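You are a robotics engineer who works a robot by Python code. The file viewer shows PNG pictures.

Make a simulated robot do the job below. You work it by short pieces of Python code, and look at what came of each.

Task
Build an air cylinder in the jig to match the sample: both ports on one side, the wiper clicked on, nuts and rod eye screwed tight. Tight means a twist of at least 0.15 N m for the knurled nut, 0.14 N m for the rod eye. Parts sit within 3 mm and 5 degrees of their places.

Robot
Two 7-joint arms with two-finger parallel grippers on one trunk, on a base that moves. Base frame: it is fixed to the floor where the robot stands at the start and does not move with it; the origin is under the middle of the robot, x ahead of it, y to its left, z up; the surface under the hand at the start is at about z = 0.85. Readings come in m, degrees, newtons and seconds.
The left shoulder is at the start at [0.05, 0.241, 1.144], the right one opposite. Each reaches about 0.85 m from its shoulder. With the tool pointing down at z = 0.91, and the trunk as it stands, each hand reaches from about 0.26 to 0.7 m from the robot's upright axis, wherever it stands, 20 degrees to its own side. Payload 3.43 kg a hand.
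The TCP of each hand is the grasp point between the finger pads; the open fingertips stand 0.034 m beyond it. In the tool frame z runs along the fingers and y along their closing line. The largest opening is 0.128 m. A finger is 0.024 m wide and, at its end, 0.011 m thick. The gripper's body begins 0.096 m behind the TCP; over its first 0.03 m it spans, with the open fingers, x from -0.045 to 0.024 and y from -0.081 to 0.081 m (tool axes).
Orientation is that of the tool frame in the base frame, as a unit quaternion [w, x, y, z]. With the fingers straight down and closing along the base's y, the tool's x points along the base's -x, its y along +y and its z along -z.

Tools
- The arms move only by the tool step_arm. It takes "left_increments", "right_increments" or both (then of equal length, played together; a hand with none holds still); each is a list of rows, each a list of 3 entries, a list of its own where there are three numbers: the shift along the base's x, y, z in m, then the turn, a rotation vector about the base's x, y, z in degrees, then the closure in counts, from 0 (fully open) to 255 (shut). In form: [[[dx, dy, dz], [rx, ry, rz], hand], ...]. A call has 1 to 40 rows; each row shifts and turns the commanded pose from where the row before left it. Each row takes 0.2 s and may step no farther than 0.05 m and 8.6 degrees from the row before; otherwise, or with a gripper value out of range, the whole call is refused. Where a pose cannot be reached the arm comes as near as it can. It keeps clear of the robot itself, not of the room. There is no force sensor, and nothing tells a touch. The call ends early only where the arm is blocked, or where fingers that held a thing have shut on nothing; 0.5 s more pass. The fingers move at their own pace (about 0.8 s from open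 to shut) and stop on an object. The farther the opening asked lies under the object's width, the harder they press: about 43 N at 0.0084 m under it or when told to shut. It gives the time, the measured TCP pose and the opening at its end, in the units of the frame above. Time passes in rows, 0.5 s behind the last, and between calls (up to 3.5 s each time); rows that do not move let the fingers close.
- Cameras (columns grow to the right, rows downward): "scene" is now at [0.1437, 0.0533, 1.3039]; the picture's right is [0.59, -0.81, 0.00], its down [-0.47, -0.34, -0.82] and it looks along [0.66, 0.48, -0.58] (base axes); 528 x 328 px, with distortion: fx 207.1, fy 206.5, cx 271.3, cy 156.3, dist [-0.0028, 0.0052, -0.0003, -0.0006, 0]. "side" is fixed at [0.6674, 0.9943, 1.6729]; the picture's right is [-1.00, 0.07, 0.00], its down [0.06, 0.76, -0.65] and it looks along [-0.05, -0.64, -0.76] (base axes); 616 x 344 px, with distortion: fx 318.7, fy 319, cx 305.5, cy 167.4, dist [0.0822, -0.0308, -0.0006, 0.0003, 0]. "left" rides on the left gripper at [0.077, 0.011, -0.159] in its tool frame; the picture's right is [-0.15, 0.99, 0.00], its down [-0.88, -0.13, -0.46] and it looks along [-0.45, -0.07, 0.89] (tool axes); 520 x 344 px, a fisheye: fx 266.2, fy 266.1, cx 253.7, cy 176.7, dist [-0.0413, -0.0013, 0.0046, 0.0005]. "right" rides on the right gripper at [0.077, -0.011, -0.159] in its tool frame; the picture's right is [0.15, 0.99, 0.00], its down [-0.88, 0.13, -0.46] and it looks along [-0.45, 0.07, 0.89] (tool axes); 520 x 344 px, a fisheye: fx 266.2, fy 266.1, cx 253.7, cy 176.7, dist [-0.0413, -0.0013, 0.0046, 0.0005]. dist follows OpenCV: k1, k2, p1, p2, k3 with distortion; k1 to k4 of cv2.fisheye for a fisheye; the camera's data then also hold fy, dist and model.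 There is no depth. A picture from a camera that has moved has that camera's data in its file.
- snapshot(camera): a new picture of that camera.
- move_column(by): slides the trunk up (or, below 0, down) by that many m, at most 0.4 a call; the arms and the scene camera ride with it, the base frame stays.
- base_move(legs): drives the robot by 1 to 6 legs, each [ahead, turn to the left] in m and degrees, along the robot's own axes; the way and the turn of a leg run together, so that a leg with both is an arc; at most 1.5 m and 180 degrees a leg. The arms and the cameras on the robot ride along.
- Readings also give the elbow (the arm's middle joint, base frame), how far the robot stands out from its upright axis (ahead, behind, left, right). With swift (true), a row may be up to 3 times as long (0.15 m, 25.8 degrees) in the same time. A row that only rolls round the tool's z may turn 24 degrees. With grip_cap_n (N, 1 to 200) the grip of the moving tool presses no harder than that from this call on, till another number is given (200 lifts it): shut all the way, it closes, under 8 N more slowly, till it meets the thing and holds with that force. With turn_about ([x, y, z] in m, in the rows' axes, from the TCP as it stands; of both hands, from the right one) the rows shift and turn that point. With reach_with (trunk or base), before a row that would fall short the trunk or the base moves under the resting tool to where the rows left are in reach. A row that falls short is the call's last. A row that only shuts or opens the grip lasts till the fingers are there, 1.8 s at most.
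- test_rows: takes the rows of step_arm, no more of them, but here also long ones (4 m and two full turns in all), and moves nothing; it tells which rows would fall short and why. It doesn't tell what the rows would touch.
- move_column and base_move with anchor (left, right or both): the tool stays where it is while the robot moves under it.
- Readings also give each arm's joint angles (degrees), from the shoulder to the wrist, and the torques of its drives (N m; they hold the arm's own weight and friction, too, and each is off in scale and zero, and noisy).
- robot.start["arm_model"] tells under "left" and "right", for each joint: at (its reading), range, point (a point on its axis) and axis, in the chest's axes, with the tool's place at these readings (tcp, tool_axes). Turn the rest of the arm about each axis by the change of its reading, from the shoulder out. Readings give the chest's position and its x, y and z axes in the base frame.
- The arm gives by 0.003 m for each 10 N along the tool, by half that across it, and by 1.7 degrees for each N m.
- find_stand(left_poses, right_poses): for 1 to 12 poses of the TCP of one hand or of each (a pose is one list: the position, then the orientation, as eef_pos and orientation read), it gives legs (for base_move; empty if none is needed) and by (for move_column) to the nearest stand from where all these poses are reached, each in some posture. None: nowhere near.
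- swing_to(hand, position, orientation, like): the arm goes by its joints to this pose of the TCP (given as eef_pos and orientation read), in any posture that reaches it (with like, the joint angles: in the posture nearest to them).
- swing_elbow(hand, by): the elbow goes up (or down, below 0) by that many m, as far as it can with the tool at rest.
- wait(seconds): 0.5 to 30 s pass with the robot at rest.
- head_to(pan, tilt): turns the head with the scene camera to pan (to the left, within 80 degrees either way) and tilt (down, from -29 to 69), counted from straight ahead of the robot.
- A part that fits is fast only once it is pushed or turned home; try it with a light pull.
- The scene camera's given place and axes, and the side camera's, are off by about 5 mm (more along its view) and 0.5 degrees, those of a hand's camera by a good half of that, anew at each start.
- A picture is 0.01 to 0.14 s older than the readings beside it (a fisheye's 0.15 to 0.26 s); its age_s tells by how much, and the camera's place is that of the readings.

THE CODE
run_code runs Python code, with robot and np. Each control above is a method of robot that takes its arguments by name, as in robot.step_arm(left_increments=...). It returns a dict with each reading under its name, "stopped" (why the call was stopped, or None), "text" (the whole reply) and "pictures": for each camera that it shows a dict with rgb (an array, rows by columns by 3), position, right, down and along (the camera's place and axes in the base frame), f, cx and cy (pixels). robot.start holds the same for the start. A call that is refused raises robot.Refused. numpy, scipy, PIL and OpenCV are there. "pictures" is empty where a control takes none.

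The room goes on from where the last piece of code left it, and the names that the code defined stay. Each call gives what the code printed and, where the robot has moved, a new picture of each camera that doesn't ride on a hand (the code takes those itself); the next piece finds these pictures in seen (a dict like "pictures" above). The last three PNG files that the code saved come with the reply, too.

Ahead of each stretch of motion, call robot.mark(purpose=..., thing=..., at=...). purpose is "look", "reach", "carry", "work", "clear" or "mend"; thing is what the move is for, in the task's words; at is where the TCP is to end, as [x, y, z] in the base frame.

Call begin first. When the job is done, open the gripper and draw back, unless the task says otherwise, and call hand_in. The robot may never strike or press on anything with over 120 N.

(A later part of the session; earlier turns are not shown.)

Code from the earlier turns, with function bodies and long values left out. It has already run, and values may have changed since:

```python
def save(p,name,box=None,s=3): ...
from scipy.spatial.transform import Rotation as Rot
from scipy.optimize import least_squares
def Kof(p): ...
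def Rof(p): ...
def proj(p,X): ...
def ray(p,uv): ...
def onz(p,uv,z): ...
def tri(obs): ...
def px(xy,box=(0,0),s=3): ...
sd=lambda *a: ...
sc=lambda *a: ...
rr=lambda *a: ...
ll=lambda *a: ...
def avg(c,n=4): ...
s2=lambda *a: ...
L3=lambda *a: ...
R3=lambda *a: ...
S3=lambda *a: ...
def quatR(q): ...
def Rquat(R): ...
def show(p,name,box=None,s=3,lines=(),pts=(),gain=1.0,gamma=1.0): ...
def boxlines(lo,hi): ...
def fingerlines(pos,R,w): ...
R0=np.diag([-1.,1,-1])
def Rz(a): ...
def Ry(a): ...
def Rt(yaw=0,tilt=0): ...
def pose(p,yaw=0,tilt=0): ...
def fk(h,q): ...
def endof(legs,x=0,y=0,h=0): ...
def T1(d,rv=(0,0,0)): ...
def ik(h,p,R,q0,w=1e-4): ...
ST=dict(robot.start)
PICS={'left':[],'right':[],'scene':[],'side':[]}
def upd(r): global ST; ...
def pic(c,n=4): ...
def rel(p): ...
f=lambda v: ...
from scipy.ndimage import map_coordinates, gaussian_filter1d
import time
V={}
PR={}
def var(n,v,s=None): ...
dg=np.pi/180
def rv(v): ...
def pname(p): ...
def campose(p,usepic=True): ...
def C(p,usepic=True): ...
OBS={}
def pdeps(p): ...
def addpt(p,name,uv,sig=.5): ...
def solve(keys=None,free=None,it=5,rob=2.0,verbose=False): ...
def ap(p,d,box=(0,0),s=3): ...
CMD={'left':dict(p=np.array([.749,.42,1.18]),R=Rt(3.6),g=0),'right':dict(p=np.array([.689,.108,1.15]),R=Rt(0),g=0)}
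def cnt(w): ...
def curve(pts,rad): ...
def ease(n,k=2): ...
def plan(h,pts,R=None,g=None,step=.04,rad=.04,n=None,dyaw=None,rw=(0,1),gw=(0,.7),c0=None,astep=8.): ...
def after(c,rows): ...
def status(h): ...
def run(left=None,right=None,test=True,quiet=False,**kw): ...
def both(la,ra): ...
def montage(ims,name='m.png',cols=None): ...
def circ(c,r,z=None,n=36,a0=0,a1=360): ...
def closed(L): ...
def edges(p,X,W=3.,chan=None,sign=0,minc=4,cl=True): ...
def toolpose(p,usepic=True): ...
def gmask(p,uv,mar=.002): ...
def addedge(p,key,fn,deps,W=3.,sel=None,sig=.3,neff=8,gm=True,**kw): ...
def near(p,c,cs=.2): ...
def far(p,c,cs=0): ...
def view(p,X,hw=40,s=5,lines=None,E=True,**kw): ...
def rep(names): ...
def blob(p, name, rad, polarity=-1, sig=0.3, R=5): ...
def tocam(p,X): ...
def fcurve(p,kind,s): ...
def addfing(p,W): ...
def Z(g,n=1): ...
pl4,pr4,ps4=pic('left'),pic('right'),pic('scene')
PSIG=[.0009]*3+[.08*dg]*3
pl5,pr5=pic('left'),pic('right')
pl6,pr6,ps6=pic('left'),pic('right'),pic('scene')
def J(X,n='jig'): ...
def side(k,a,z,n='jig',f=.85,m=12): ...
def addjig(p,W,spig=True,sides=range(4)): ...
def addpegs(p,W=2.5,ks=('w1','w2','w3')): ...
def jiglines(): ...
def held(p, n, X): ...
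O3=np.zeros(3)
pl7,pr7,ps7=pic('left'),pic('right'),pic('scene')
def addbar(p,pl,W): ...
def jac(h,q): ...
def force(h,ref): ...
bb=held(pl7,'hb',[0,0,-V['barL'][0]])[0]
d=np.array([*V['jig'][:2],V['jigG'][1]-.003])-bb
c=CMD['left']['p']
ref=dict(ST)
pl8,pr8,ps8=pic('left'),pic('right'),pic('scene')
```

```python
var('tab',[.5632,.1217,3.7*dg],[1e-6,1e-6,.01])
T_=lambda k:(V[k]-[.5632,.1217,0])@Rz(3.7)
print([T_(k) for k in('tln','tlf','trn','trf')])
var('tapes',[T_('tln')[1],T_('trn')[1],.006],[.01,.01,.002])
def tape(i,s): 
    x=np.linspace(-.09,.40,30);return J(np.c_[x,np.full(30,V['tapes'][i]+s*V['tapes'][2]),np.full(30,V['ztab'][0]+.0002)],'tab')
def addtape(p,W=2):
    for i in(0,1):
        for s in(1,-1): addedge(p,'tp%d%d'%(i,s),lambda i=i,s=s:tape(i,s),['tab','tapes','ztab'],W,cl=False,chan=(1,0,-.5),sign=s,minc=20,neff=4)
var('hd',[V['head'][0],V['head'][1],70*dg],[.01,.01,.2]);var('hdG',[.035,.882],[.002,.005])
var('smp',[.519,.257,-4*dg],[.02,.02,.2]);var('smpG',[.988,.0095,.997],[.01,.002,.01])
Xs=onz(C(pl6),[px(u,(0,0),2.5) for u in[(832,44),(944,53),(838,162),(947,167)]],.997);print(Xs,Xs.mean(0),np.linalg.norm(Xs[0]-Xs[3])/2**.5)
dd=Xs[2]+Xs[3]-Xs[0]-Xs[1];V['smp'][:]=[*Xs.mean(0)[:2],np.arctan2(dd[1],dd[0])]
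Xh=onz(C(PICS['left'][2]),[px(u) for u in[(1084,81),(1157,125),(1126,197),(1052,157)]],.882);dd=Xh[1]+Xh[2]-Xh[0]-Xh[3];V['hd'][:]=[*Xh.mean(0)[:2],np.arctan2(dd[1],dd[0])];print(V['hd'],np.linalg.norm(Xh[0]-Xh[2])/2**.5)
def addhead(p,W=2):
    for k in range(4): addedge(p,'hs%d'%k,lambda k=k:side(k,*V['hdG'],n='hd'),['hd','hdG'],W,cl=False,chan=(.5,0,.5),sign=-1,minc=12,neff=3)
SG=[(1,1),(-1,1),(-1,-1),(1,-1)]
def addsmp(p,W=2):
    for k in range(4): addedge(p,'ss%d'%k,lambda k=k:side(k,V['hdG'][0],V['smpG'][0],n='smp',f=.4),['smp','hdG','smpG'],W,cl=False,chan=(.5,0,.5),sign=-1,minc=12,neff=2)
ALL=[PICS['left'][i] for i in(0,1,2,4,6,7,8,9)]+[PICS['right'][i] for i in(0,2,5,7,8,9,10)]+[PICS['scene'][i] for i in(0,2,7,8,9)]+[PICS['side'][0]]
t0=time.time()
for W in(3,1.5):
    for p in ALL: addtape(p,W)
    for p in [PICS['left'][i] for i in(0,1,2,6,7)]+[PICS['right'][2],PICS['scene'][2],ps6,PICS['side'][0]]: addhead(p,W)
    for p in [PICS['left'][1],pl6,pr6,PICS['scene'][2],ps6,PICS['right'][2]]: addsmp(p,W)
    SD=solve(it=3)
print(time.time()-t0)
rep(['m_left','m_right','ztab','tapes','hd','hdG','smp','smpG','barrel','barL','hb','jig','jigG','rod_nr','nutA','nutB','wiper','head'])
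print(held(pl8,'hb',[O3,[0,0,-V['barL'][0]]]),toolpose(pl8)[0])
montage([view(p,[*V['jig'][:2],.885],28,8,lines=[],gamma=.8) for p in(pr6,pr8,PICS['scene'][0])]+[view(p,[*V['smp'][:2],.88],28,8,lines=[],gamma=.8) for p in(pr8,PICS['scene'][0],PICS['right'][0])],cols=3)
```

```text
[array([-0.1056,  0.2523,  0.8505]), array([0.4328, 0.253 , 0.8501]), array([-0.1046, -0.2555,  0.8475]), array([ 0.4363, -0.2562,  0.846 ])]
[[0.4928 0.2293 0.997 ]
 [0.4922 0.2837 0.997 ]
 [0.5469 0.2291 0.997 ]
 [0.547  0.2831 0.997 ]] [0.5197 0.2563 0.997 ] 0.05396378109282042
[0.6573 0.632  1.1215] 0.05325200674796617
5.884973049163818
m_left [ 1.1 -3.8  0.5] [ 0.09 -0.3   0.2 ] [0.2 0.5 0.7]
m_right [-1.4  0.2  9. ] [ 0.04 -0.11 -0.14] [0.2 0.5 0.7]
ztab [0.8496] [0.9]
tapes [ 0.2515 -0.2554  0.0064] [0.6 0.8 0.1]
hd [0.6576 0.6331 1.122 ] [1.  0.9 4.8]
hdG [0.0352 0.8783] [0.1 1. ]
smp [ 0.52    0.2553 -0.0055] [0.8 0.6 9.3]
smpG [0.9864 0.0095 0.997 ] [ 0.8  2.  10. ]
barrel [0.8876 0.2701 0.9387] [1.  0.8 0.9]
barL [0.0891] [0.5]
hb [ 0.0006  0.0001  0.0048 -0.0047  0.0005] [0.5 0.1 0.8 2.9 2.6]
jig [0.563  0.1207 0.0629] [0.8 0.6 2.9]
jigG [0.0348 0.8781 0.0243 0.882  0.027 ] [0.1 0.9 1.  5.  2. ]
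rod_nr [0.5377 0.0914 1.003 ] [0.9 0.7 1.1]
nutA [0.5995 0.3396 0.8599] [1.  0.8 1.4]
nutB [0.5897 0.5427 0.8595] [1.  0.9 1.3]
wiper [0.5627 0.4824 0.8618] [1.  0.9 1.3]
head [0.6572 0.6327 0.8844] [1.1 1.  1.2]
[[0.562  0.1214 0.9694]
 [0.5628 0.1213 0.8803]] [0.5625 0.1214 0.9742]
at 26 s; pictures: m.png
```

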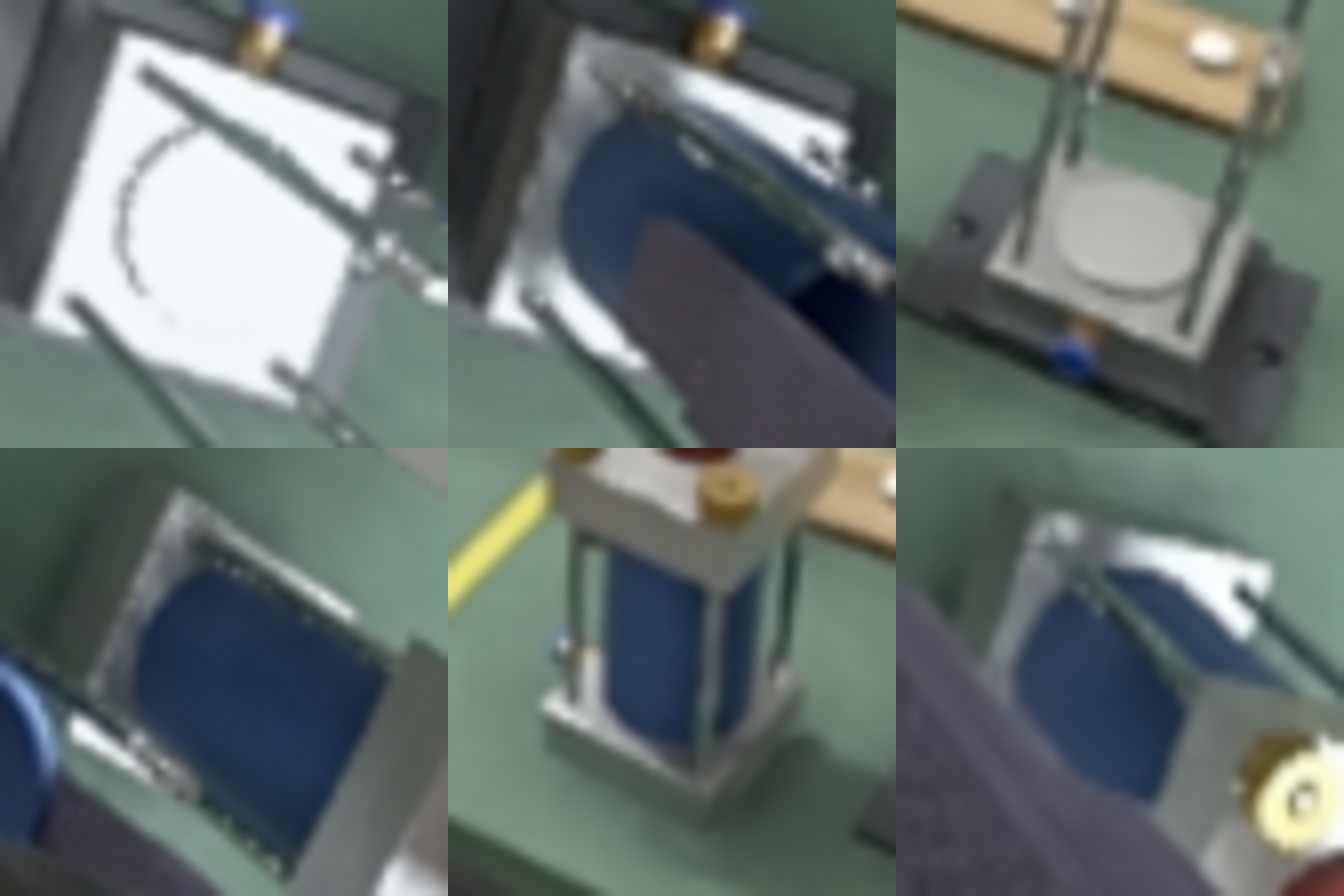

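```python
robot.mark(purpose='work',thing='barrel',at=[0.563,0.1207,0.971])
def row(d=(0,0,0),yaw=0,g=255): return [[float(x)*1e-3 for x in d],[0.,0.,float(yaw)],int(g)]
run([row((.1,-.4,1.),3),row((.1,-.4,1.),3),row((0,-.1,0),-3),row((0,0,-1),-3),row((0,0,-2))]+Z(255,2))
print('F',force('left',ref))
def loc(ps,extra=(),it=4):
    ns=[pname(p) for p in ps]
    SD.update(solve(keys=[k for k in OBS if k[0] in ns],free=ns+list(extra),it=it))
pl9,pr9,ps9=pic('left'),pic('right'),pic('scene')
for W in(3,2):
    addjig(pl9,W,sides=(1,2,3));addjig(pr9,W,sides=(0,2,3));addjig(ps9,W,sides=(1,2,3))
    for p in(pl9,pr9,ps9): addbar(p,pl9,W);addtape(p,W)
    loc((pl9,pr9,ps9))
print(held(pl9,'hb',[O3,[0,0,-V['barL'][0]]]),toolpose(pl9)[0],CMD['left']['p'])
```

```text
left t 27.3 cmd [0.5611 0.1199 0.9684] err mm [ 2.9 -0.3  5.5] deg [ 0.02 -0.57  0.24] w 0.0548 
   q [113.2, 15.6, -104.4, 99.5, 110.6, -79.1, 83.4] tau [8.22, -0.94, 3.38, -0.9, 0.72, 0.28, -0.1] chest z 1.1442
F [ -2.3  -2.1 -11.9]
[[0.5616 0.1201 0.9693]
 [0.5628 0.1201 0.8802]] [0.5621 0.1201 0.9742] [0.5611 0.1199 0.9684]
at 27 s; pictures: scene, side
```

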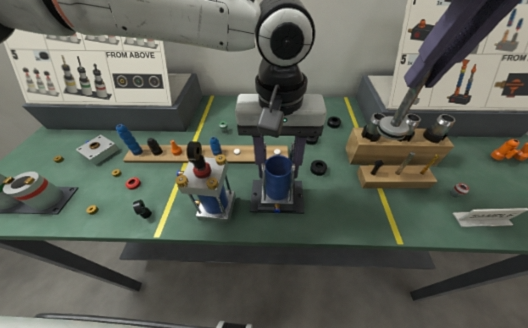

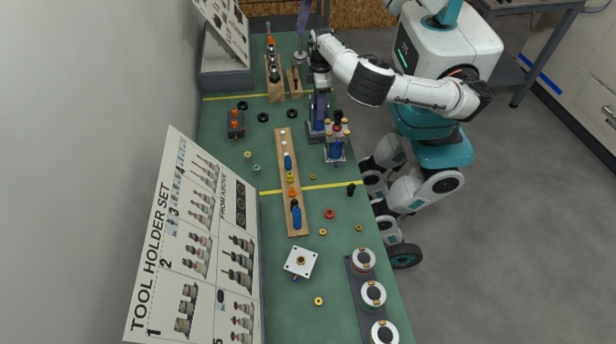

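```python
rows=[row((0,0,3)),row((.9,.3,2.5)),row((.8,.3,0)),row((0,0,-2)),row((0,0,-2)),row((0,0,-1.5))]
rows[1][1][1]=.35
run(rows+Z(255,2))
print('F',force('left',ref))
pl9,pr9,ps9=pic('left'),pic('right'),pic('scene')
for W in(3,2):
    addjig(pl9,W,sides=(1,2,3));addjig(pr9,W,sides=(0,2,3));addjig(ps9,W,sides=(1,2,3))
    for p in(pl9,pr9,ps9): addbar(p,pl9,W);addtape(p,W)
    loc((pl9,pr9,ps9))
print(held(pl9,'hb',[O3,[0,0,-V['barL'][0]]]),toolpose(pl9)[0],CMD['left']['p'])
```

```text
left t 29.0 cmd [0.5628 0.1205 0.9684] err mm [ 1.7 -0.7  5.6] deg [ 0.11 -0.12 -0.1 ] w 0.0548 
   q [112.8, 15.3, -104.2, 98.6, 111.1, -79.8, 82.3] tau [8.17, -0.73, 2.79, -2.25, -0.33, 1.08, -0.02] chest z 1.1443
F [  2.7  -4.4 -15.2]
[[0.5624 0.1205 0.9694]
 [0.5624 0.1208 0.8803]] [0.563  0.1204 0.9743] [0.5628 0.1205 0.9684]
at 29 s; pictures: scene, side
```

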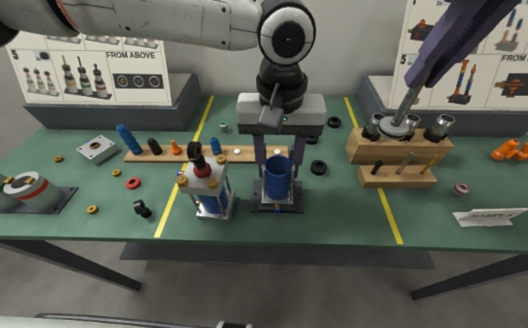

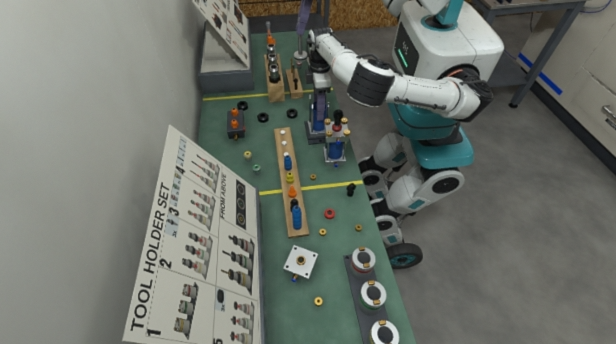

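```python
plx=pic('left',16)
u=proj(C(pl9),held(pl9,'hb',[.025,0,-.089]))[0];print(u,proj(C(pl9),held(pl9,'hb',[[.025,0,-.087],[.025,0,-.085]])))
box=(int(u[0])-30,int(u[1])-22,int(u[0])+30,int(u[1])+14)
ims=[show(p,None,box,8,gain=g,gamma=.8) for p,g in((pl7,1.5),(pl8,3.5),(plx,3.5))]
L=[closed(held(pl9,'hb',circ(O3,.025,-.089)))]
ims+=[show(dict(C(pl9),f32=p['f32']),None,box,8,gain=g,gamma=.8,lines=L) for p,g in((pl7,1.5),(pl8,3.5),(plx,3.5))]
montage(ims,cols=3)
for p in(pl4,pl6,pl7,pl8,plx):
    print(np.round([[np.mean(map_coordinates(p['f32'][...,k],proj(C(pl9),held(pl9,'hb',circ(O3,.025,-.089+dz*1e-3,n=20,a0=-25,a1=25))).T[::-1],order=1)) for dz in range(-8,14,1)] for k in(0,2)]).astype(int))
```

```text
[257.6683 157.0763] [[257.6868 157.8325]
 [257.7055 158.5991]]
[[11 11 10 10  9  9  8  7  6  5  4  4  4  4  4  4  4  4  4  4  4  4]
 [13 13 13 14 14 14 14 14 15 15 15 16 16 17 17 18 18 18 18 19 19 19]]
[[196 192 188 179 168 153 133 112  90  69  51  40  32  29  28  28  28  28  28  28  27  27]
 [156 152 147 140 131 119 104  89  74  60  48  43  41  42  44  46  47  47  47  47  47  47]]
[[114 113 112 109 104  95  84  72  60  47  37  32  29  28  28  29  29  29  30  30  30  30]
 [116 116 115 112 107 100  90  79  67  56  47  43  41  41  41  42  43  44  44  44  44  45]]
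[[14 14 14 14 15 15 16 16 17 18 19 20 21 22 22 23 23 23 24 24 24 25]
 [44 43 43 42 41 40 39 37 36 36 35 35 34 34 35 35 35 36 36 36 37 37]]
[[15 15 15 15 16 17 18 19 20 21 21 22 22 22 23 23 23 24 24 24 24 25]
 [44 44 43 42 42 42 41 41 40 39 38 37 36 36 35 36 36 36 36 37 37 37]]
at 29 s; pictures: m.png
```

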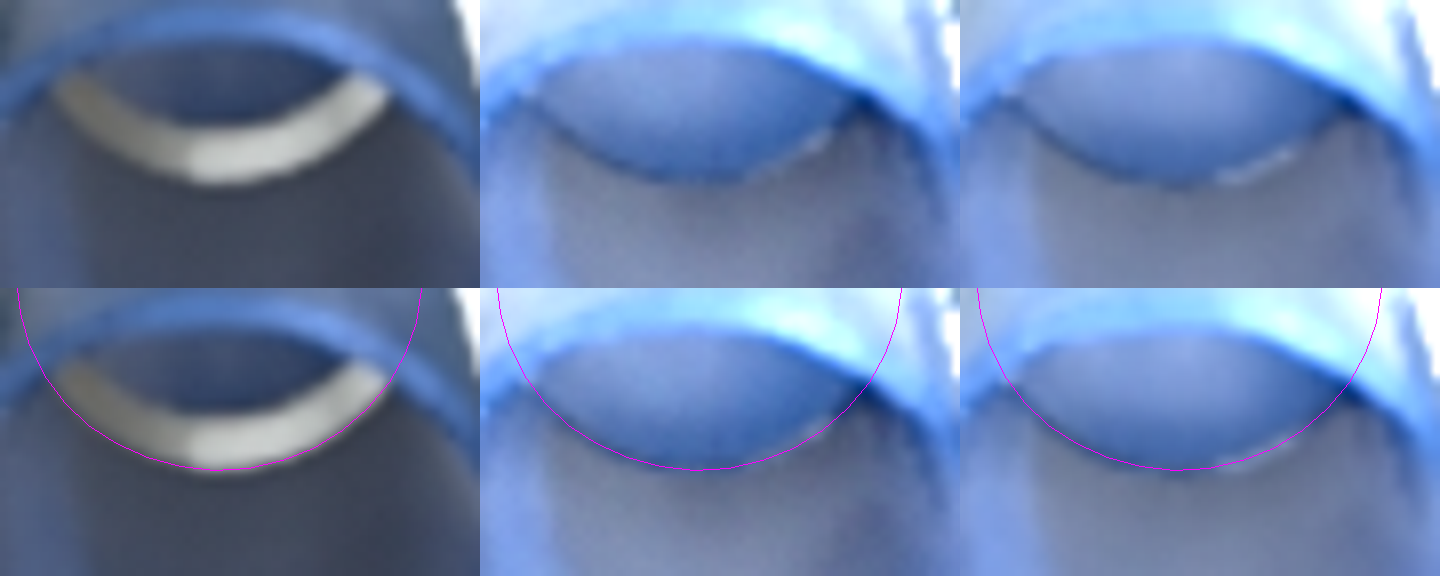

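```python
def foot(p,zb):
    q=C(p);out=[]
    for k in(1,2,3):
        X=side(k,*V['jigG'][:2],m=40);E,N,ok=edges(p,X,2,cl=False,chan=(.33,.33,.33),sign=-1,minc=10)
        Y=(onz(q,E,V['jigG'][1])-J(O3))@rv([0,0,V['jig'][2]]);ok&=gmask(p,E)
        if k!=2: ok&=Y[:,0]<-.012
        out.append(np.median(Y[ok][:,0 if k==2 else 1]))
    X=held(p,'hb',circ(O3,.0281,-.089,n=60,a0=115,a1=245));E,N,ok=edges(p,X,2.5,cl=False,chan=(1,0,-1),sign=1)
    Y=(onz(q,E[ok],zb)-J(O3))@rv([0,0,V['jig'][2]])
    r=least_squares(lambda v:np.linalg.norm(Y[:,:2]-v[:2],axis=1)-.028,[0,0],loss='soft_l1',f_scale=1e-4).x
    r2=least_squares(lambda v:np.linalg.norm(Y[:,:2]-v[:2],axis=1)-v[2],[0,0,.028],loss='soft_l1',f_scale=1e-4).x
    a=(out[0]-out[2])/2
    return np.array([r[0]-(out[1]+a),r[1]-(out[0]+out[2])/2,a,r2[0]-(out[1]+a),r2[2]])*1e3
for i,zb in((8,.8935),(9,.882),(10,.882),(11,.882)):
    p=PICS['left'][i];print(i,foot(p,zb),np.mean(OBS[(pname(p),'bb')]['f']())*.3,np.mean(OBS[(pname(p),'bo')]['f']())*.3)
box=(int(u[0])-48,int(u[1])-72,int(u[0])+42,int(u[1])+10)
montage([show(PICS['left'][i],None,box,5.5,gain=2.5,gamma=.8) for i in(9,10,12)])
```

```text
8 [ 1.3841 -0.158  34.8858  0.6427 27.35  ] 0.2692663416222126 -0.023849068500880803
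9 [-0.495   0.7059 34.8524 -1.311  27.2721] 0.28373310018819814 -0.23543597855734402
10 [-0.6107 -0.5791 34.7707 -1.6654 27.0644] 0.2813093464970023 -0.2669349659003479
11 [-0.9404  0.2571 35.0235 -2.254  26.9139] 0.22468523495539894 -0.2630125543148923
at 29 s; pictures: m.png
```

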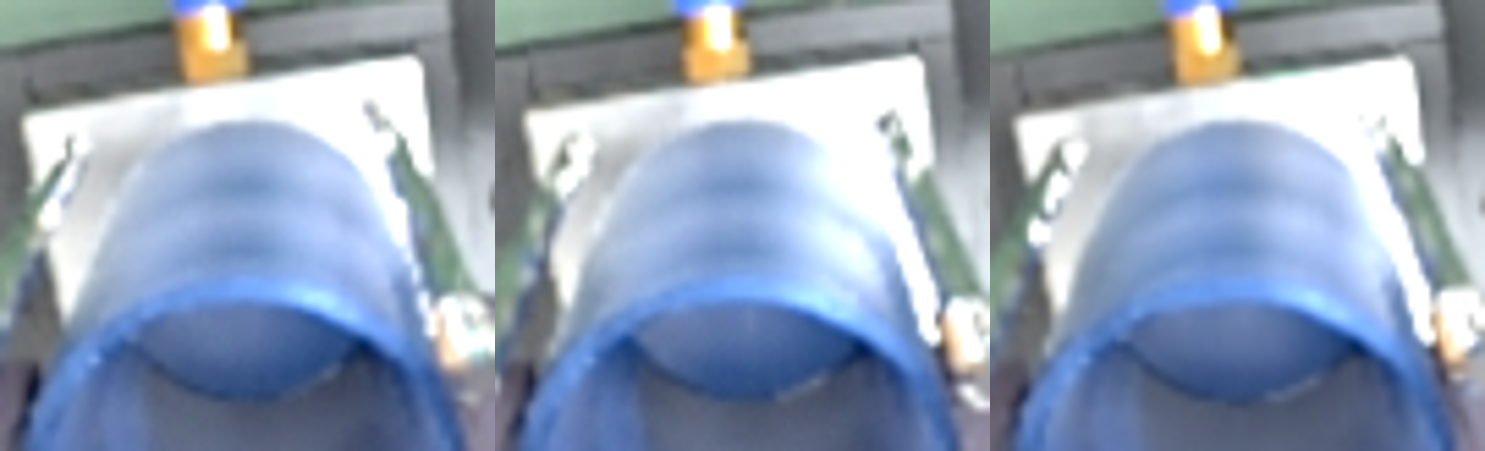

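```python
run([row((.4,0,2),2.5),row((.5,-.2,.5),2.5),row((.5,0,0),-2.5),row((.5,0,0),-2.5)]+Z(255,2))
print('F',force('left',ref))
pl9,pr9,ps9=pic('left',10),pic('right'),pic('scene')
for W in(3,2):
    addjig(pl9,W,sides=(1,2,3));addjig(pr9,W,sides=(0,2,3));addjig(ps9,W,sides=(1,2,3))
    for p in(pl9,pr9,ps9): addbar(p,pl9,W);addtape(p,W)
    loc((pl9,pr9,ps9))
print(held(pl9,'hb',[O3,[0,0,-V['barL'][0]]]),toolpose(pl9)[0],CMD['left']['p'],foot(pl9,.882))
print([C(p)['position'] for p in PICS['scene'][7:]])
montage([show(p,None,box,5.5,gain=2.5,gamma=.8) for p in(plx,pl9)])
```

```text
left t 30.3 cmd [0.5647 0.1203 0.9709] err mm [-0.1  0.5  3.3] deg [-0.12 -0.24  0.13] w 0.0548 
   q [112.5, 15.5, -103.9, 98.5, 110.9, -79.9, 82.4] tau [9.78, 0.5, 4.33, -2.3, -0.47, 0.36, -0.13] chest z 1.1442
F [ 2.  -1.7 -8.6]
[[0.5637 0.1206 0.9694]
 [0.5637 0.1207 0.8803]] [0.5643 0.1206 0.9742] [0.5647 0.1203 0.9709] [ 0.4335  0.2509 34.9193 -0.8297 26.889 ]
[array([0.3039, 0.1075, 1.2886]), array([0.3036, 0.1079, 1.2888]), array([0.3029, 0.1079, 1.2891]), array([0.3031, 0.1079, 1.2877]), array([0.3024, 0.1082, 1.2879]), array([0.303 , 0.1079, 1.2877])]
at 30 s; pictures: scene, side, m.png
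```

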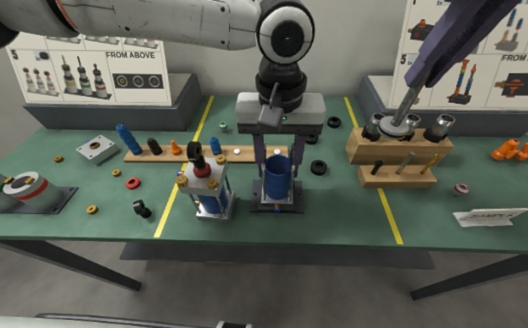

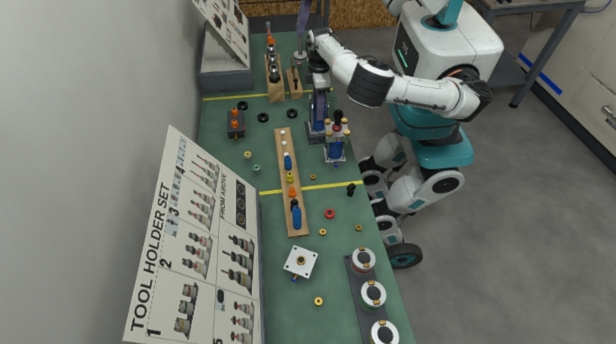

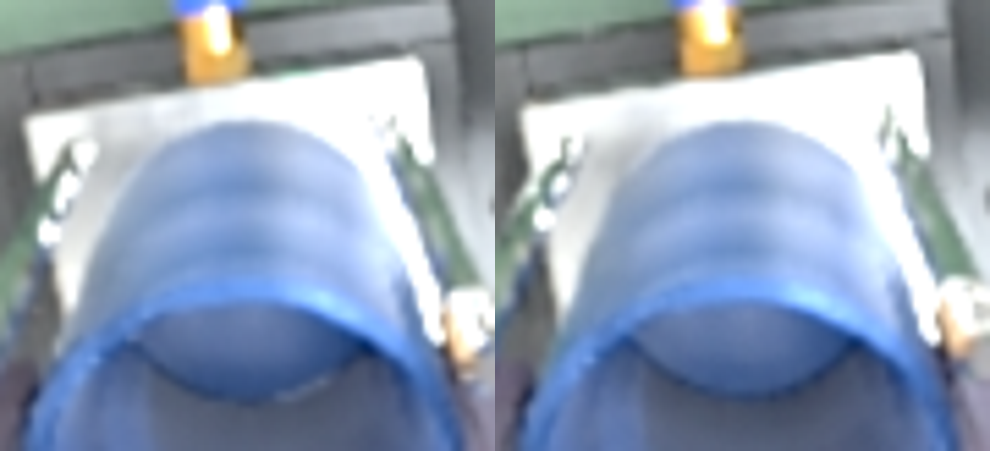

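```python
t,R=toolpose(pr4);o=R.T@(np.array([*V['pist'],V['pistG'][3]])-t);print(o,V['pistG'])
var('hp',[o[0],0,o[2],15*dg,0],[.003,.0003,.002,1*dg,.3*dg]);var('hpG',[.0235,.126,.005],[.001,.003,.001])
def addpis(p,pr,W):
    dp=['hp','hpG']+([] if p is pr else ['m_right',pname(pr)])
    addedge(p,'pd',lambda:held(pr,'hp',circ(O3,V['hpG'][0],-V['hpG'][1])),dp,W,chan=(.33,.33,.33),sign=-1,minc=10)
    if p is pr: addedge(p,'pt',lambda:held(pr,'hp',circ(O3,V['hpG'][2])),dp,W,chan=(.33,.33,.33),sign=-1,minc=5,gm=False)
addpis(pr6,pr6,3);addpis(pr5,pr5,3);loc([pr5,pr6],['hp','hpG'])
for W in(2.5,1.5):
    for p in(pr6,pl6,ps6): addpis(p,pr6,W)
    addpis(pl5,pr5,W)
    loc([pr5,pr6,pl6,ps6,pl5],['hp','hpG'])
rep(['hp','hpG',pname(pr6)]);print(V['hp'][3:]/dg)
print(held(pr9,'hp',[O3,[0,0,-.141]]),toolpose(pr9)[0],CMD['right']['p'])
montage([view(p,held(pr6,'hp',[0,0,-z])[0],60,4) for p,z in((pr6,.07),(pl6,.12),(ps6,.09))])
```

```text
[-0.0108 -0.0003 -0.0095] [0.0234 0.8638 0.005  0.9911]
hp [-0.0109  0.0001 -0.0108  0.2644 -0.0012] [0.7 0.1 1.1 7.1 1.3]
hpG [0.0234 0.1265 0.005 ] [0.1 0.9 0.1]
p_right8 [-0.   0.4  0.6] [0.06 0.05 0.05] [0.4 0.4 0.4]
[15.1485 -0.068 ]
[[ 0.6141 -0.0857  1.1733]
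 [ 0.6134 -0.085   1.0323]] [ 0.6064 -0.0862  1.1601] [ 0.61  -0.085  1.16 ]
at 30 s; pictures: m.png
```

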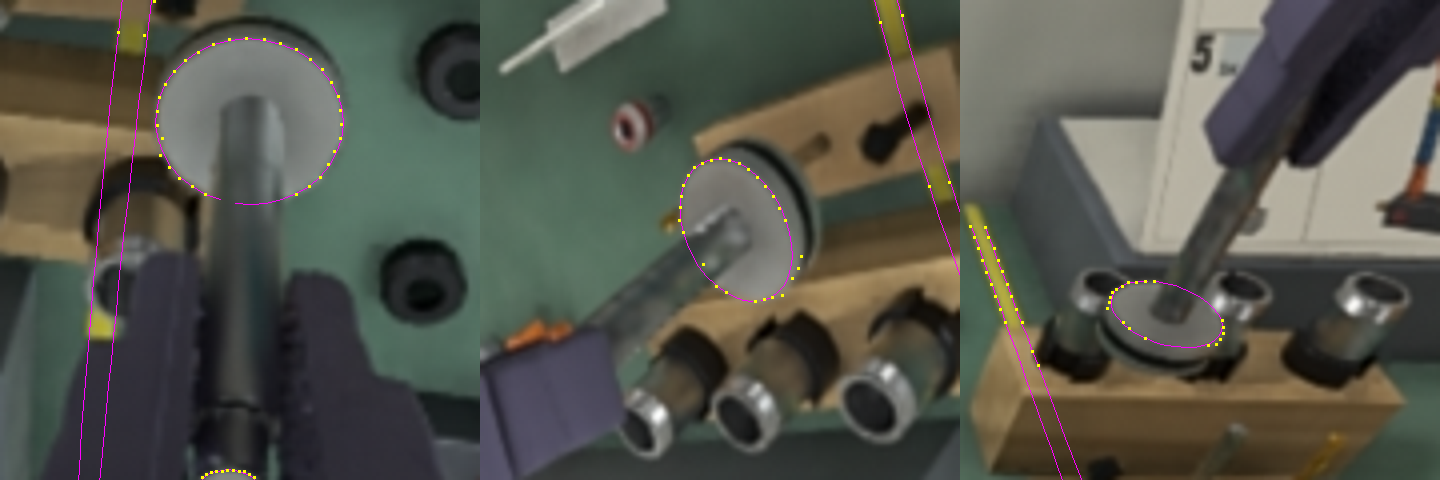

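```python
robot.mark(purpose='clear',thing='barrel',at=[0.563,0.121,1.10])
g=cnt(.072)
run([row((-1.,0,2.8)),row(g=g),row(g=g)],quiet=True)
hy=V['hd'][2]/dg-180
c=CMD['left']['p']
Lr=plan('left',[c+[0,0,.165],(.61,.42,1.135),(V['hd'][0]-.005,V['hd'][1],1.06),(V['hd'][0],V['hd'][1],.96)],R=Rt(hy),g=cnt(.095),rad=.05,rw=(.17,.85),gw=(.2,1),step=.045)
pb=held(pr9,'hp',[0,0,-.141])[0];d=np.array([*V['jig'][:2],.98])-pb;c=CMD['right']['p']
Rr=plan('right',[c+[d[0],d[1],0],c+d],step=.03,rad=.015)
n=len(Lr);print(n,len(Rr))
Rr=Z(255,max(8,n-len(Rr)))+Rr;Lr=Lr+Z(Lr[-1][2],len(Rr)-n)
robot.mark(purpose='carry',thing='piston (the left hand goes on to the head)',at=(c+d-[0,0,.096]).tolist())
run(Lr+Z(Lr[-1][2],2),Rr+Z(255,2))
pl10,pr10,ps10=pic('left'),pic('right'),pic('scene')
montage([show(C(pl10),None,(60,0,460,260),2,lines=[side(k,*V['hdG'],n='hd') for k in range(4)]),show(C(pr10),None,(60,0,460,260),2,lines=[closed(circ(V['jig'],.028,.9694))]+jiglines()[:4])])
```

```text
25 11
left t 37.7 cmd [0.6576 0.6331 0.96  ] err mm [ 0.8  2.  -0.8] deg [-0.23 -0.28 -0.28] w 0.0954 
   q [104.5, 63.1, -103.6, 63.0, 96.3, -92.2, -116.8] tau [11.39, -3.29, 5.34, -1.33, 0.02, -0.01, -0.03] chest z 1.1436
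right t 37.7 cmd [0.5596 0.1208 1.1077] err mm [-1.4 -2.3  2.1] deg [ 0.3   0.06 -0.15] w 0.0151 
   q [120.2, 11.8, -86.5, 97.8, 105.8, -93.1, 83.4] tau [13.26, 2.3, 8.25, -2.46, -0.37, 0.2, -0.04] chest z 1.1436
at 38 s; pictures: scene, side, m.png
```

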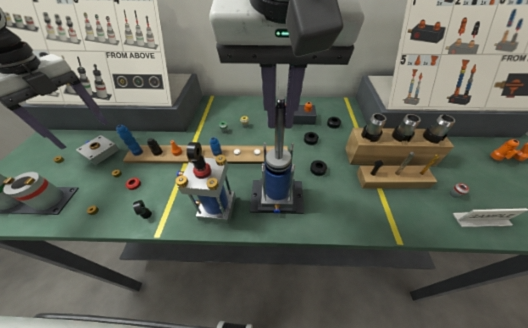

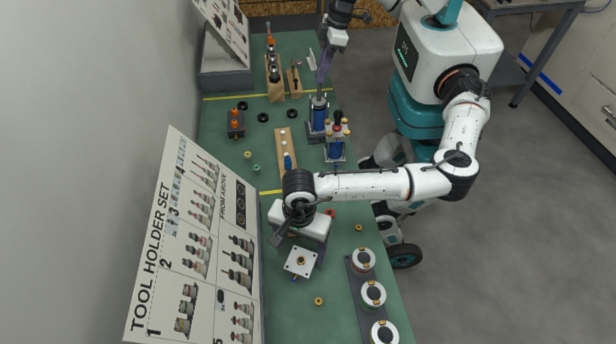

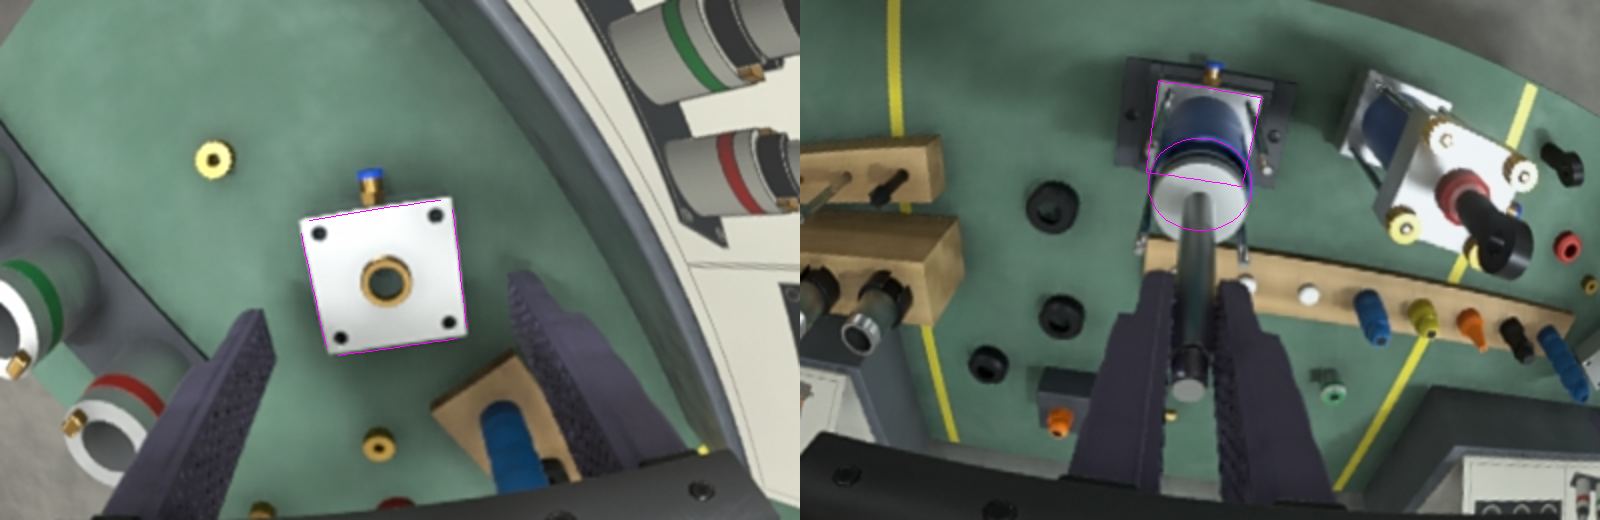

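```python
var('bj',[*V['jig'][:2],.9694],[.001,.001,.001])
def addbj(p,W=2):
    addedge(p,'bjb',lambda:circ(V['bj'],V['barR'][0],V['bj'][2]-V['barL'][0]),['bj','barR','barL'],W,chan=(1,0,-1),sign=1,sel=near(p,V['bj'],.4))
var('nutR',[.0105,.003],[.002,.001])
def addnut(p,k,W=2):
    addedge(p,k+'o',lambda:circ(V[k],V['nutR'][0],n=24),[k,'nutR'],W,chan=(.7,.3,-.3),sign=-1,minc=10,sel=far(p,V[k],0),neff=5)
    return blob(p,k,.003,R=2,sig=.25)
for k in range(4): var('hh%d'%k,J([.027*SG[k][0],.027*SG[k][1],.879],'hd')[0])
var('boss',[.0125,.008],.002)
for W in(3,1.5):
    addjig(pr10,W,sides=(1,2,3));addjig(ps10,W,sides=(1,2,3));addsmp(pr10,W);addpegs(pr10,ks=('w2','w3'));addhead(pl10,W);addfing(pl10,2)
    for p in(pr10,ps10): addpis(p,pr10,W);addtape(p,W);addbj(p,W)
    addedge(pl10,'boss',lambda:circ(V['head'],V['boss'][0]),['head','boss'],W,chan=(0,0,1),sign=1,sel=far(pl10,V['head'],0))
    addedge(pl10,'bossi',lambda:circ(V['head'],V['boss'][1]),['head','boss'],W,chan=(1,0,0),sign=1)
    print([addnut(pl10,k) for k in('nutB','nutD')])
    SD=solve(it=3)
rep(['m_left','m_right','fing','hp','jig','bj','hd','hdG','head','boss','nutR','nutB','nutD',pname(pr10),pname(pl10)])
print(held(pr10,'hp',[O3,[0,0,-.141]]),toolpose(pr10)[0],CMD['right']['p']);print(toolpose(pl10)[0],CMD['left']['p'])
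montage([view(pr10,V['bj'],55,4),view(ps10,V['bj'],(25,44),5),view(pl10,V['head'],55,4)])
```

```text
[array([-0.2, -0.7]), array([-0.6, -1.2])]
[array([ 0. , -0.1]), array([-0.1,  0.1])]
m_left [ 1.2 -3.9  1. ] [ 0.08 -0.3   0.2 ] [0.2 0.4 0.6]
m_right [-1.4 -0.   9.6] [ 0.04 -0.12 -0.16] [0.2 0.4 0.7]
fing [-0.0117  0.0004  0.0338  0.0004  0.0118] [0.4 0.1 0.5 0.2 0.4]
hp [-0.0108  0.     -0.0105  0.2627 -0.0007] [0.7 0.1 1.2 7.  1.3]
jig [0.5629 0.1206 0.0618] [0.6 0.5 2.4]
bj [0.5637 0.1209 0.9698] [0.6 0.7 0.9]
hd [0.6578 0.6334 1.1215] [0.8 0.7 3.6]
hdG [0.0352 0.8772] [0.1 0.8]
head [0.6576 0.6331 0.8831] [0.8 0.7 0.9]
boss [0.0119 0.0083] [0.2 0.1]
nutR [0.0094 0.003 ] [0.2 1. ]
nutB [0.5897 0.5426 0.8588] [0.7 0.7 0.9]
nutD [0.6203 0.7303 0.858 ] [0.9 0.8 1.1]
p_right14 [1.3 0.1 0.4] [ 0.04 -0.03 -0.02] [0.4 0.4 0.4]
p_left14 [-0.2 -0.4  0.1] [-0.02  0.   -0.01] [0.7 0.7 0.6]
[[0.5651 0.1198 1.121 ]
 [0.5647 0.1204 0.98  ]] [0.5574 0.1193 1.1081] [0.5596 0.1208 1.1077]
[0.6589 0.634  0.9592] [0.6576 0.6331 0.96  ]
at 38 s; pictures: m.png
```

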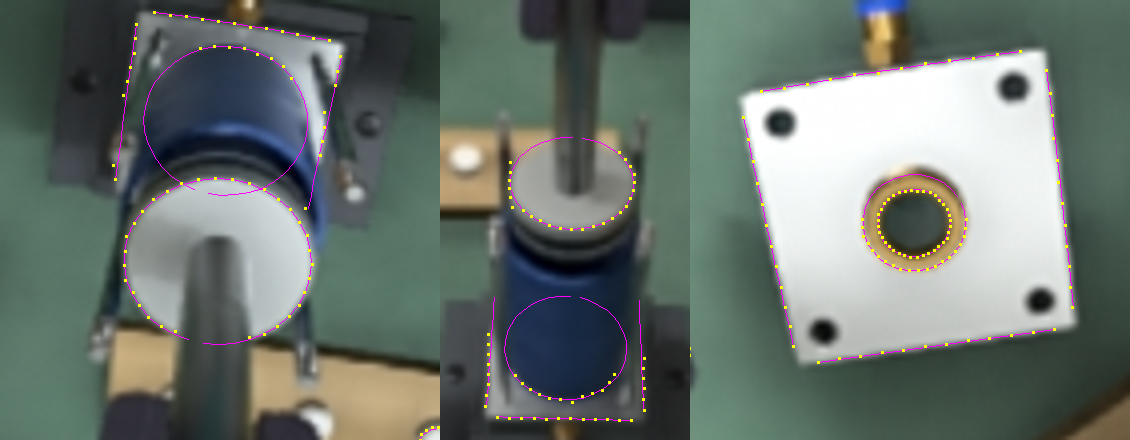

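```python
pb=held(pr10,'hp',[0,0,-.141])[0];d=np.array([.5633,.1208,.957])-pb;c=CMD['right']['p'];ref=dict(ST)
robot.mark(purpose='carry',thing='piston',at=(c+d-[0,0,.074]).tolist())
run(right=plan('right',[c+[d[0],d[1],-.003],c+d],step=.006,rad=.002))
F=force('right',ref);print('F',F)
ez=ST['right_eef_pos'][2]-CMD['right']['p'][2]
if ez<.005:
    c=CMD['right']['p'];ref=dict(ST)
    run(right=plan('right',[c+[0,0,-.0765]],step=.015)+Z(255,2))
    print('F',force('right',ref))
pr11,ps11=pic('right'),pic('scene')
for W in(3,1.5):
    addjig(pr11,W,sides=(1,2,3));addjig(ps11,W,sides=(1,2,3));addtape(pr11,W);addpegs(pr11,ks=('w2','w3'));loc([pr11,ps11])
print(held(pr11,'hp',[O3,[0,0,-.141]]),toolpose(pr11)[0],CMD['right']['p'])
show(C(pr11),'m.png',(120,0,400,240),3,lines=[closed(circ(V['jig'],.028,.9694)),closed(held(pr11,'hp',circ(O3,.005)))]+jiglines())
```

```text
right t 39.2 cmd [0.5582 0.1211 1.0847] err mm [-0.9 -1.9  1. ] deg [ 0.17  0.17 -0.05] w 0.0151 
   q [118.1, 12.0, -87.9, 100.4, 103.7, -91.1, 85.3] tau [12.73, 2.24, 8.37, -2.48, -0.38, 0.11, -0.02] chest z 1.1436
F [-0.1 -0.2  0.1]
right t 41.2 cmd [0.5582 0.1211 1.0082] err mm [-0.7 -1.   6.6] deg [ 0.31 -0.16 -0.15] w 0.0151 
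   q [112.6, 12.0, -94.0, 106.0, 96.5, -84.4, 89.9] tau [9.88, 0.94, 4.12, -0.68, 0.38, -0.01, 0.06] chest z 1.1448
F [ -0.2  -0.8 -12.2]
[[0.5639 0.1213 1.0276]
 [0.5637 0.1219 0.8866]] [0.5562 0.1208 1.0146] [0.5582 0.1211 1.0082]
at 41 s; pictures: scene, side, m.png
```

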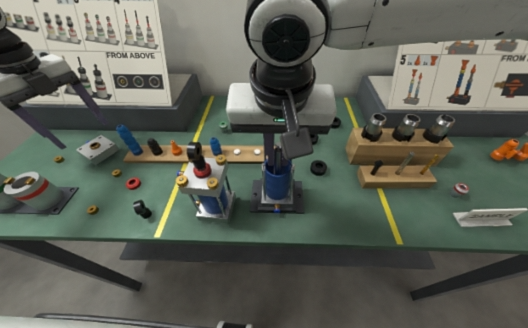

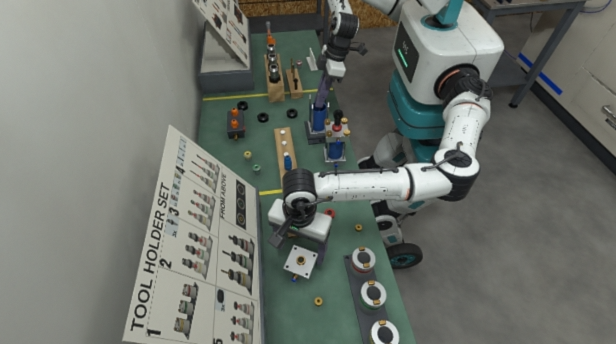

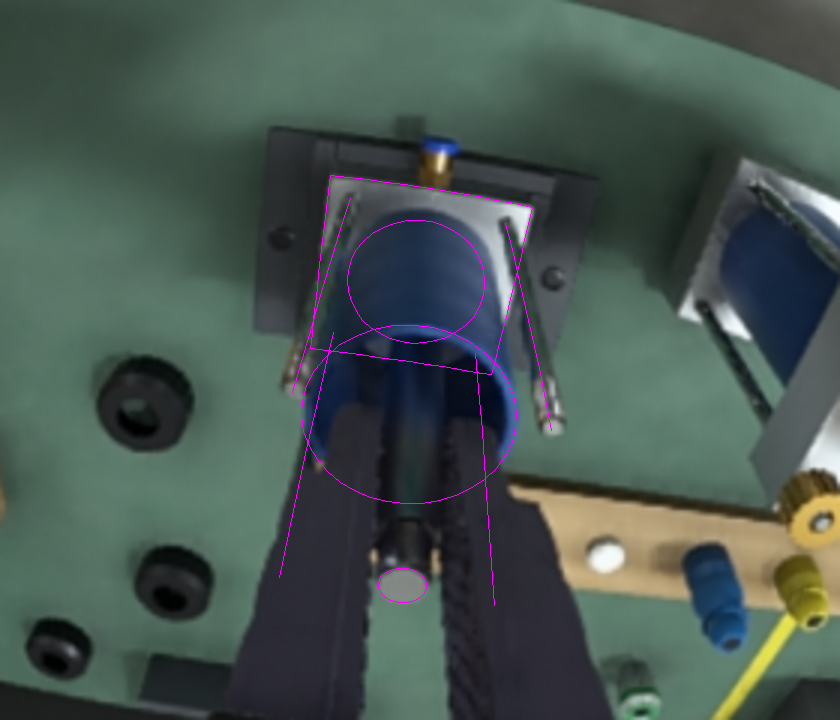

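```python
t,R=toolpose(pl10);yawl=np.degrees(np.arctan2(-R[1,0],-R[0,0]));print(yawl,V['hd'][2]/dg-180,R[:,2])
c=CMD['left']['p'];d=np.array([*V['hd'][:2],.891])-t
Rc=Rt(V['hd'][2]/dg-180)@R.T@CMD['left']['R']
Lr=plan('left',[c+[d[0],d[1],-.02],c+d],R=Rc,step=.02,rad=.01);g=cnt(.032)
Rr=[row((-.4,-.4,2.5)),row((0,0,2.5)),row(g=g),row(g=g),row(g=g),row(g=g)]
Lr+=Z(Lr[-1][2],len(Rr)+1-len(Lr));Rr+=Z(g,len(Lr)-len(Rr))
robot.mark(purpose='reach',thing='head with port (the right hand lets go of the piston)',at=(c+d).tolist())
c2=after(CMD['right'],Rr)
R2=plan('right',[c2['p']+[-.012,0,.075],(.535,.04,1.09),(.53,-.04,1.03)],R=Rt(75,45),g=cnt(.095),c0=c2,rad=.03,rw=(.3,1),gw=(.3,1))
L2=Z(255,len(R2))
print(len(Lr),len(R2),robot.test_rows(left_increments=Lr+L2,right_increments=Rr+R2)['text'])
```

```text
-115.75358487560337 -115.74311696343646 [ 0.0041 -0.0051 -1.    ]
7 16 every row is in reach
at 41 s; pictures: scene, side
```

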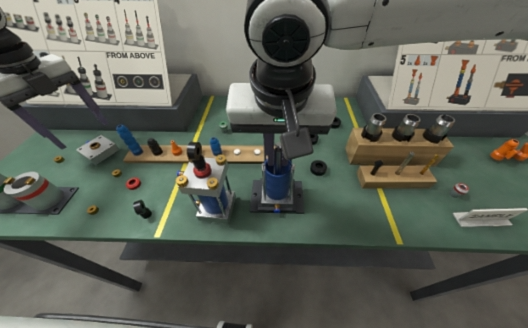

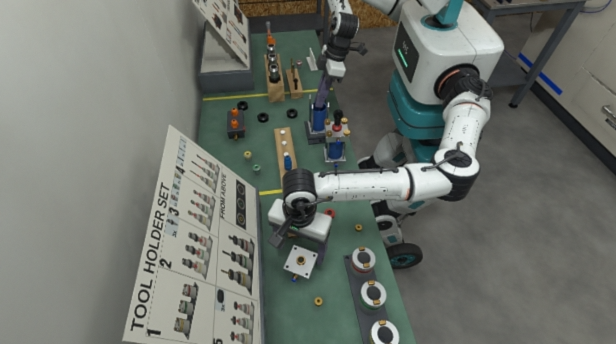

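```python
L1=Lr+Z(255,5);c3=after(CMD['left'],L1);JY=V['jig'][2]/dg
L3=plan('left',[c3['p']+[0,0,.15],(.655,.40,1.09),(.637,.1255,1.082)],R=Rt(JY),c0=c3,rad=.06,rw=(.14,.95),step=.045)
La=L1+L3+Z(255,2);Ra=Rr+R2;Ra+=Z(Ra[-1][2],len(La)-len(Ra));print(len(La))
k=len(L1)
print(robot.test_rows(left_increments=La,right_increments=Ra)['text'])
run(La[:k],Rr+Z(Rr[-1][2],k-len(Rr)))
assert .064<ST['left_gripper_width']<.073
robot.mark(purpose='carry',thing='head with port (the right hand draws back)',at=[.563,.1206,1.011])
run(La[k:],R2+Z(R2[-1][2],len(La)-k-len(R2)))
pl11,pr12,ps12=pic('left'),pic('right'),pic('scene')
montage([show(C(pl11),None,(60,0,460,260),2,lines=jiglines()),show(C(pr12),None,(60,0,460,260),2,lines=[closed(circ(V['jig'],.028,.9694))]+jiglines())])
```

```text
35
every row is in reach
left t 44.7 cmd [0.6565 0.6325 0.8918] err mm [ 3.8  1.9 -0.3] deg [-0.12  0.14 -0.19] w 0.0694 
   q [95.9, 63.0, -103.5, 63.1, 95.9, -84.3, -116.3] tau [12.66, -1.41, 6.03, -1.63, -0.11, 0.03, 0.0] chest z 1.1444
right t 44.7 cmd [0.5578 0.1207 1.0132] err mm [-0.9 -1.8  1.5] deg [ 0.31 -0.28 -0.15] w 0.0322 
   q [112.7, 12.3, -94.0, 106.7, 96.3, -84.3, 90.3] tau [12.08, 1.94, 7.62, -1.46, -0.03, 0.05, -0.02] chest z 1.1444
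left t 49.8 cmd [0.637  0.1255 1.082 ] err mm [ 3.5 -0.2  0.1] deg [0.23 0.01 0.13] w 0.0694 
   q [119.0, 9.6, -101.3, 72.3, 118.8, -93.6, 64.2] tau [14.84, 1.96, 5.8, -3.75, 0.04, -0.06, -0.03] chest z 1.1439
right t 49.8 cmd [ 0.53 -0.04  1.03] err mm [-0.8 -1.7 -0.1] deg [-0.05  0.42 -0.23] w 0.0945 
   q [87.9, 75.8, -76.0, 130.5, 114.1, -57.2, -22.9] tau [8.16, 0.62, 7.72, -0.54, 0.71, 0.56, -0.02] chest z 1.1439
at 50 s; pictures: scene, side, m.png
```

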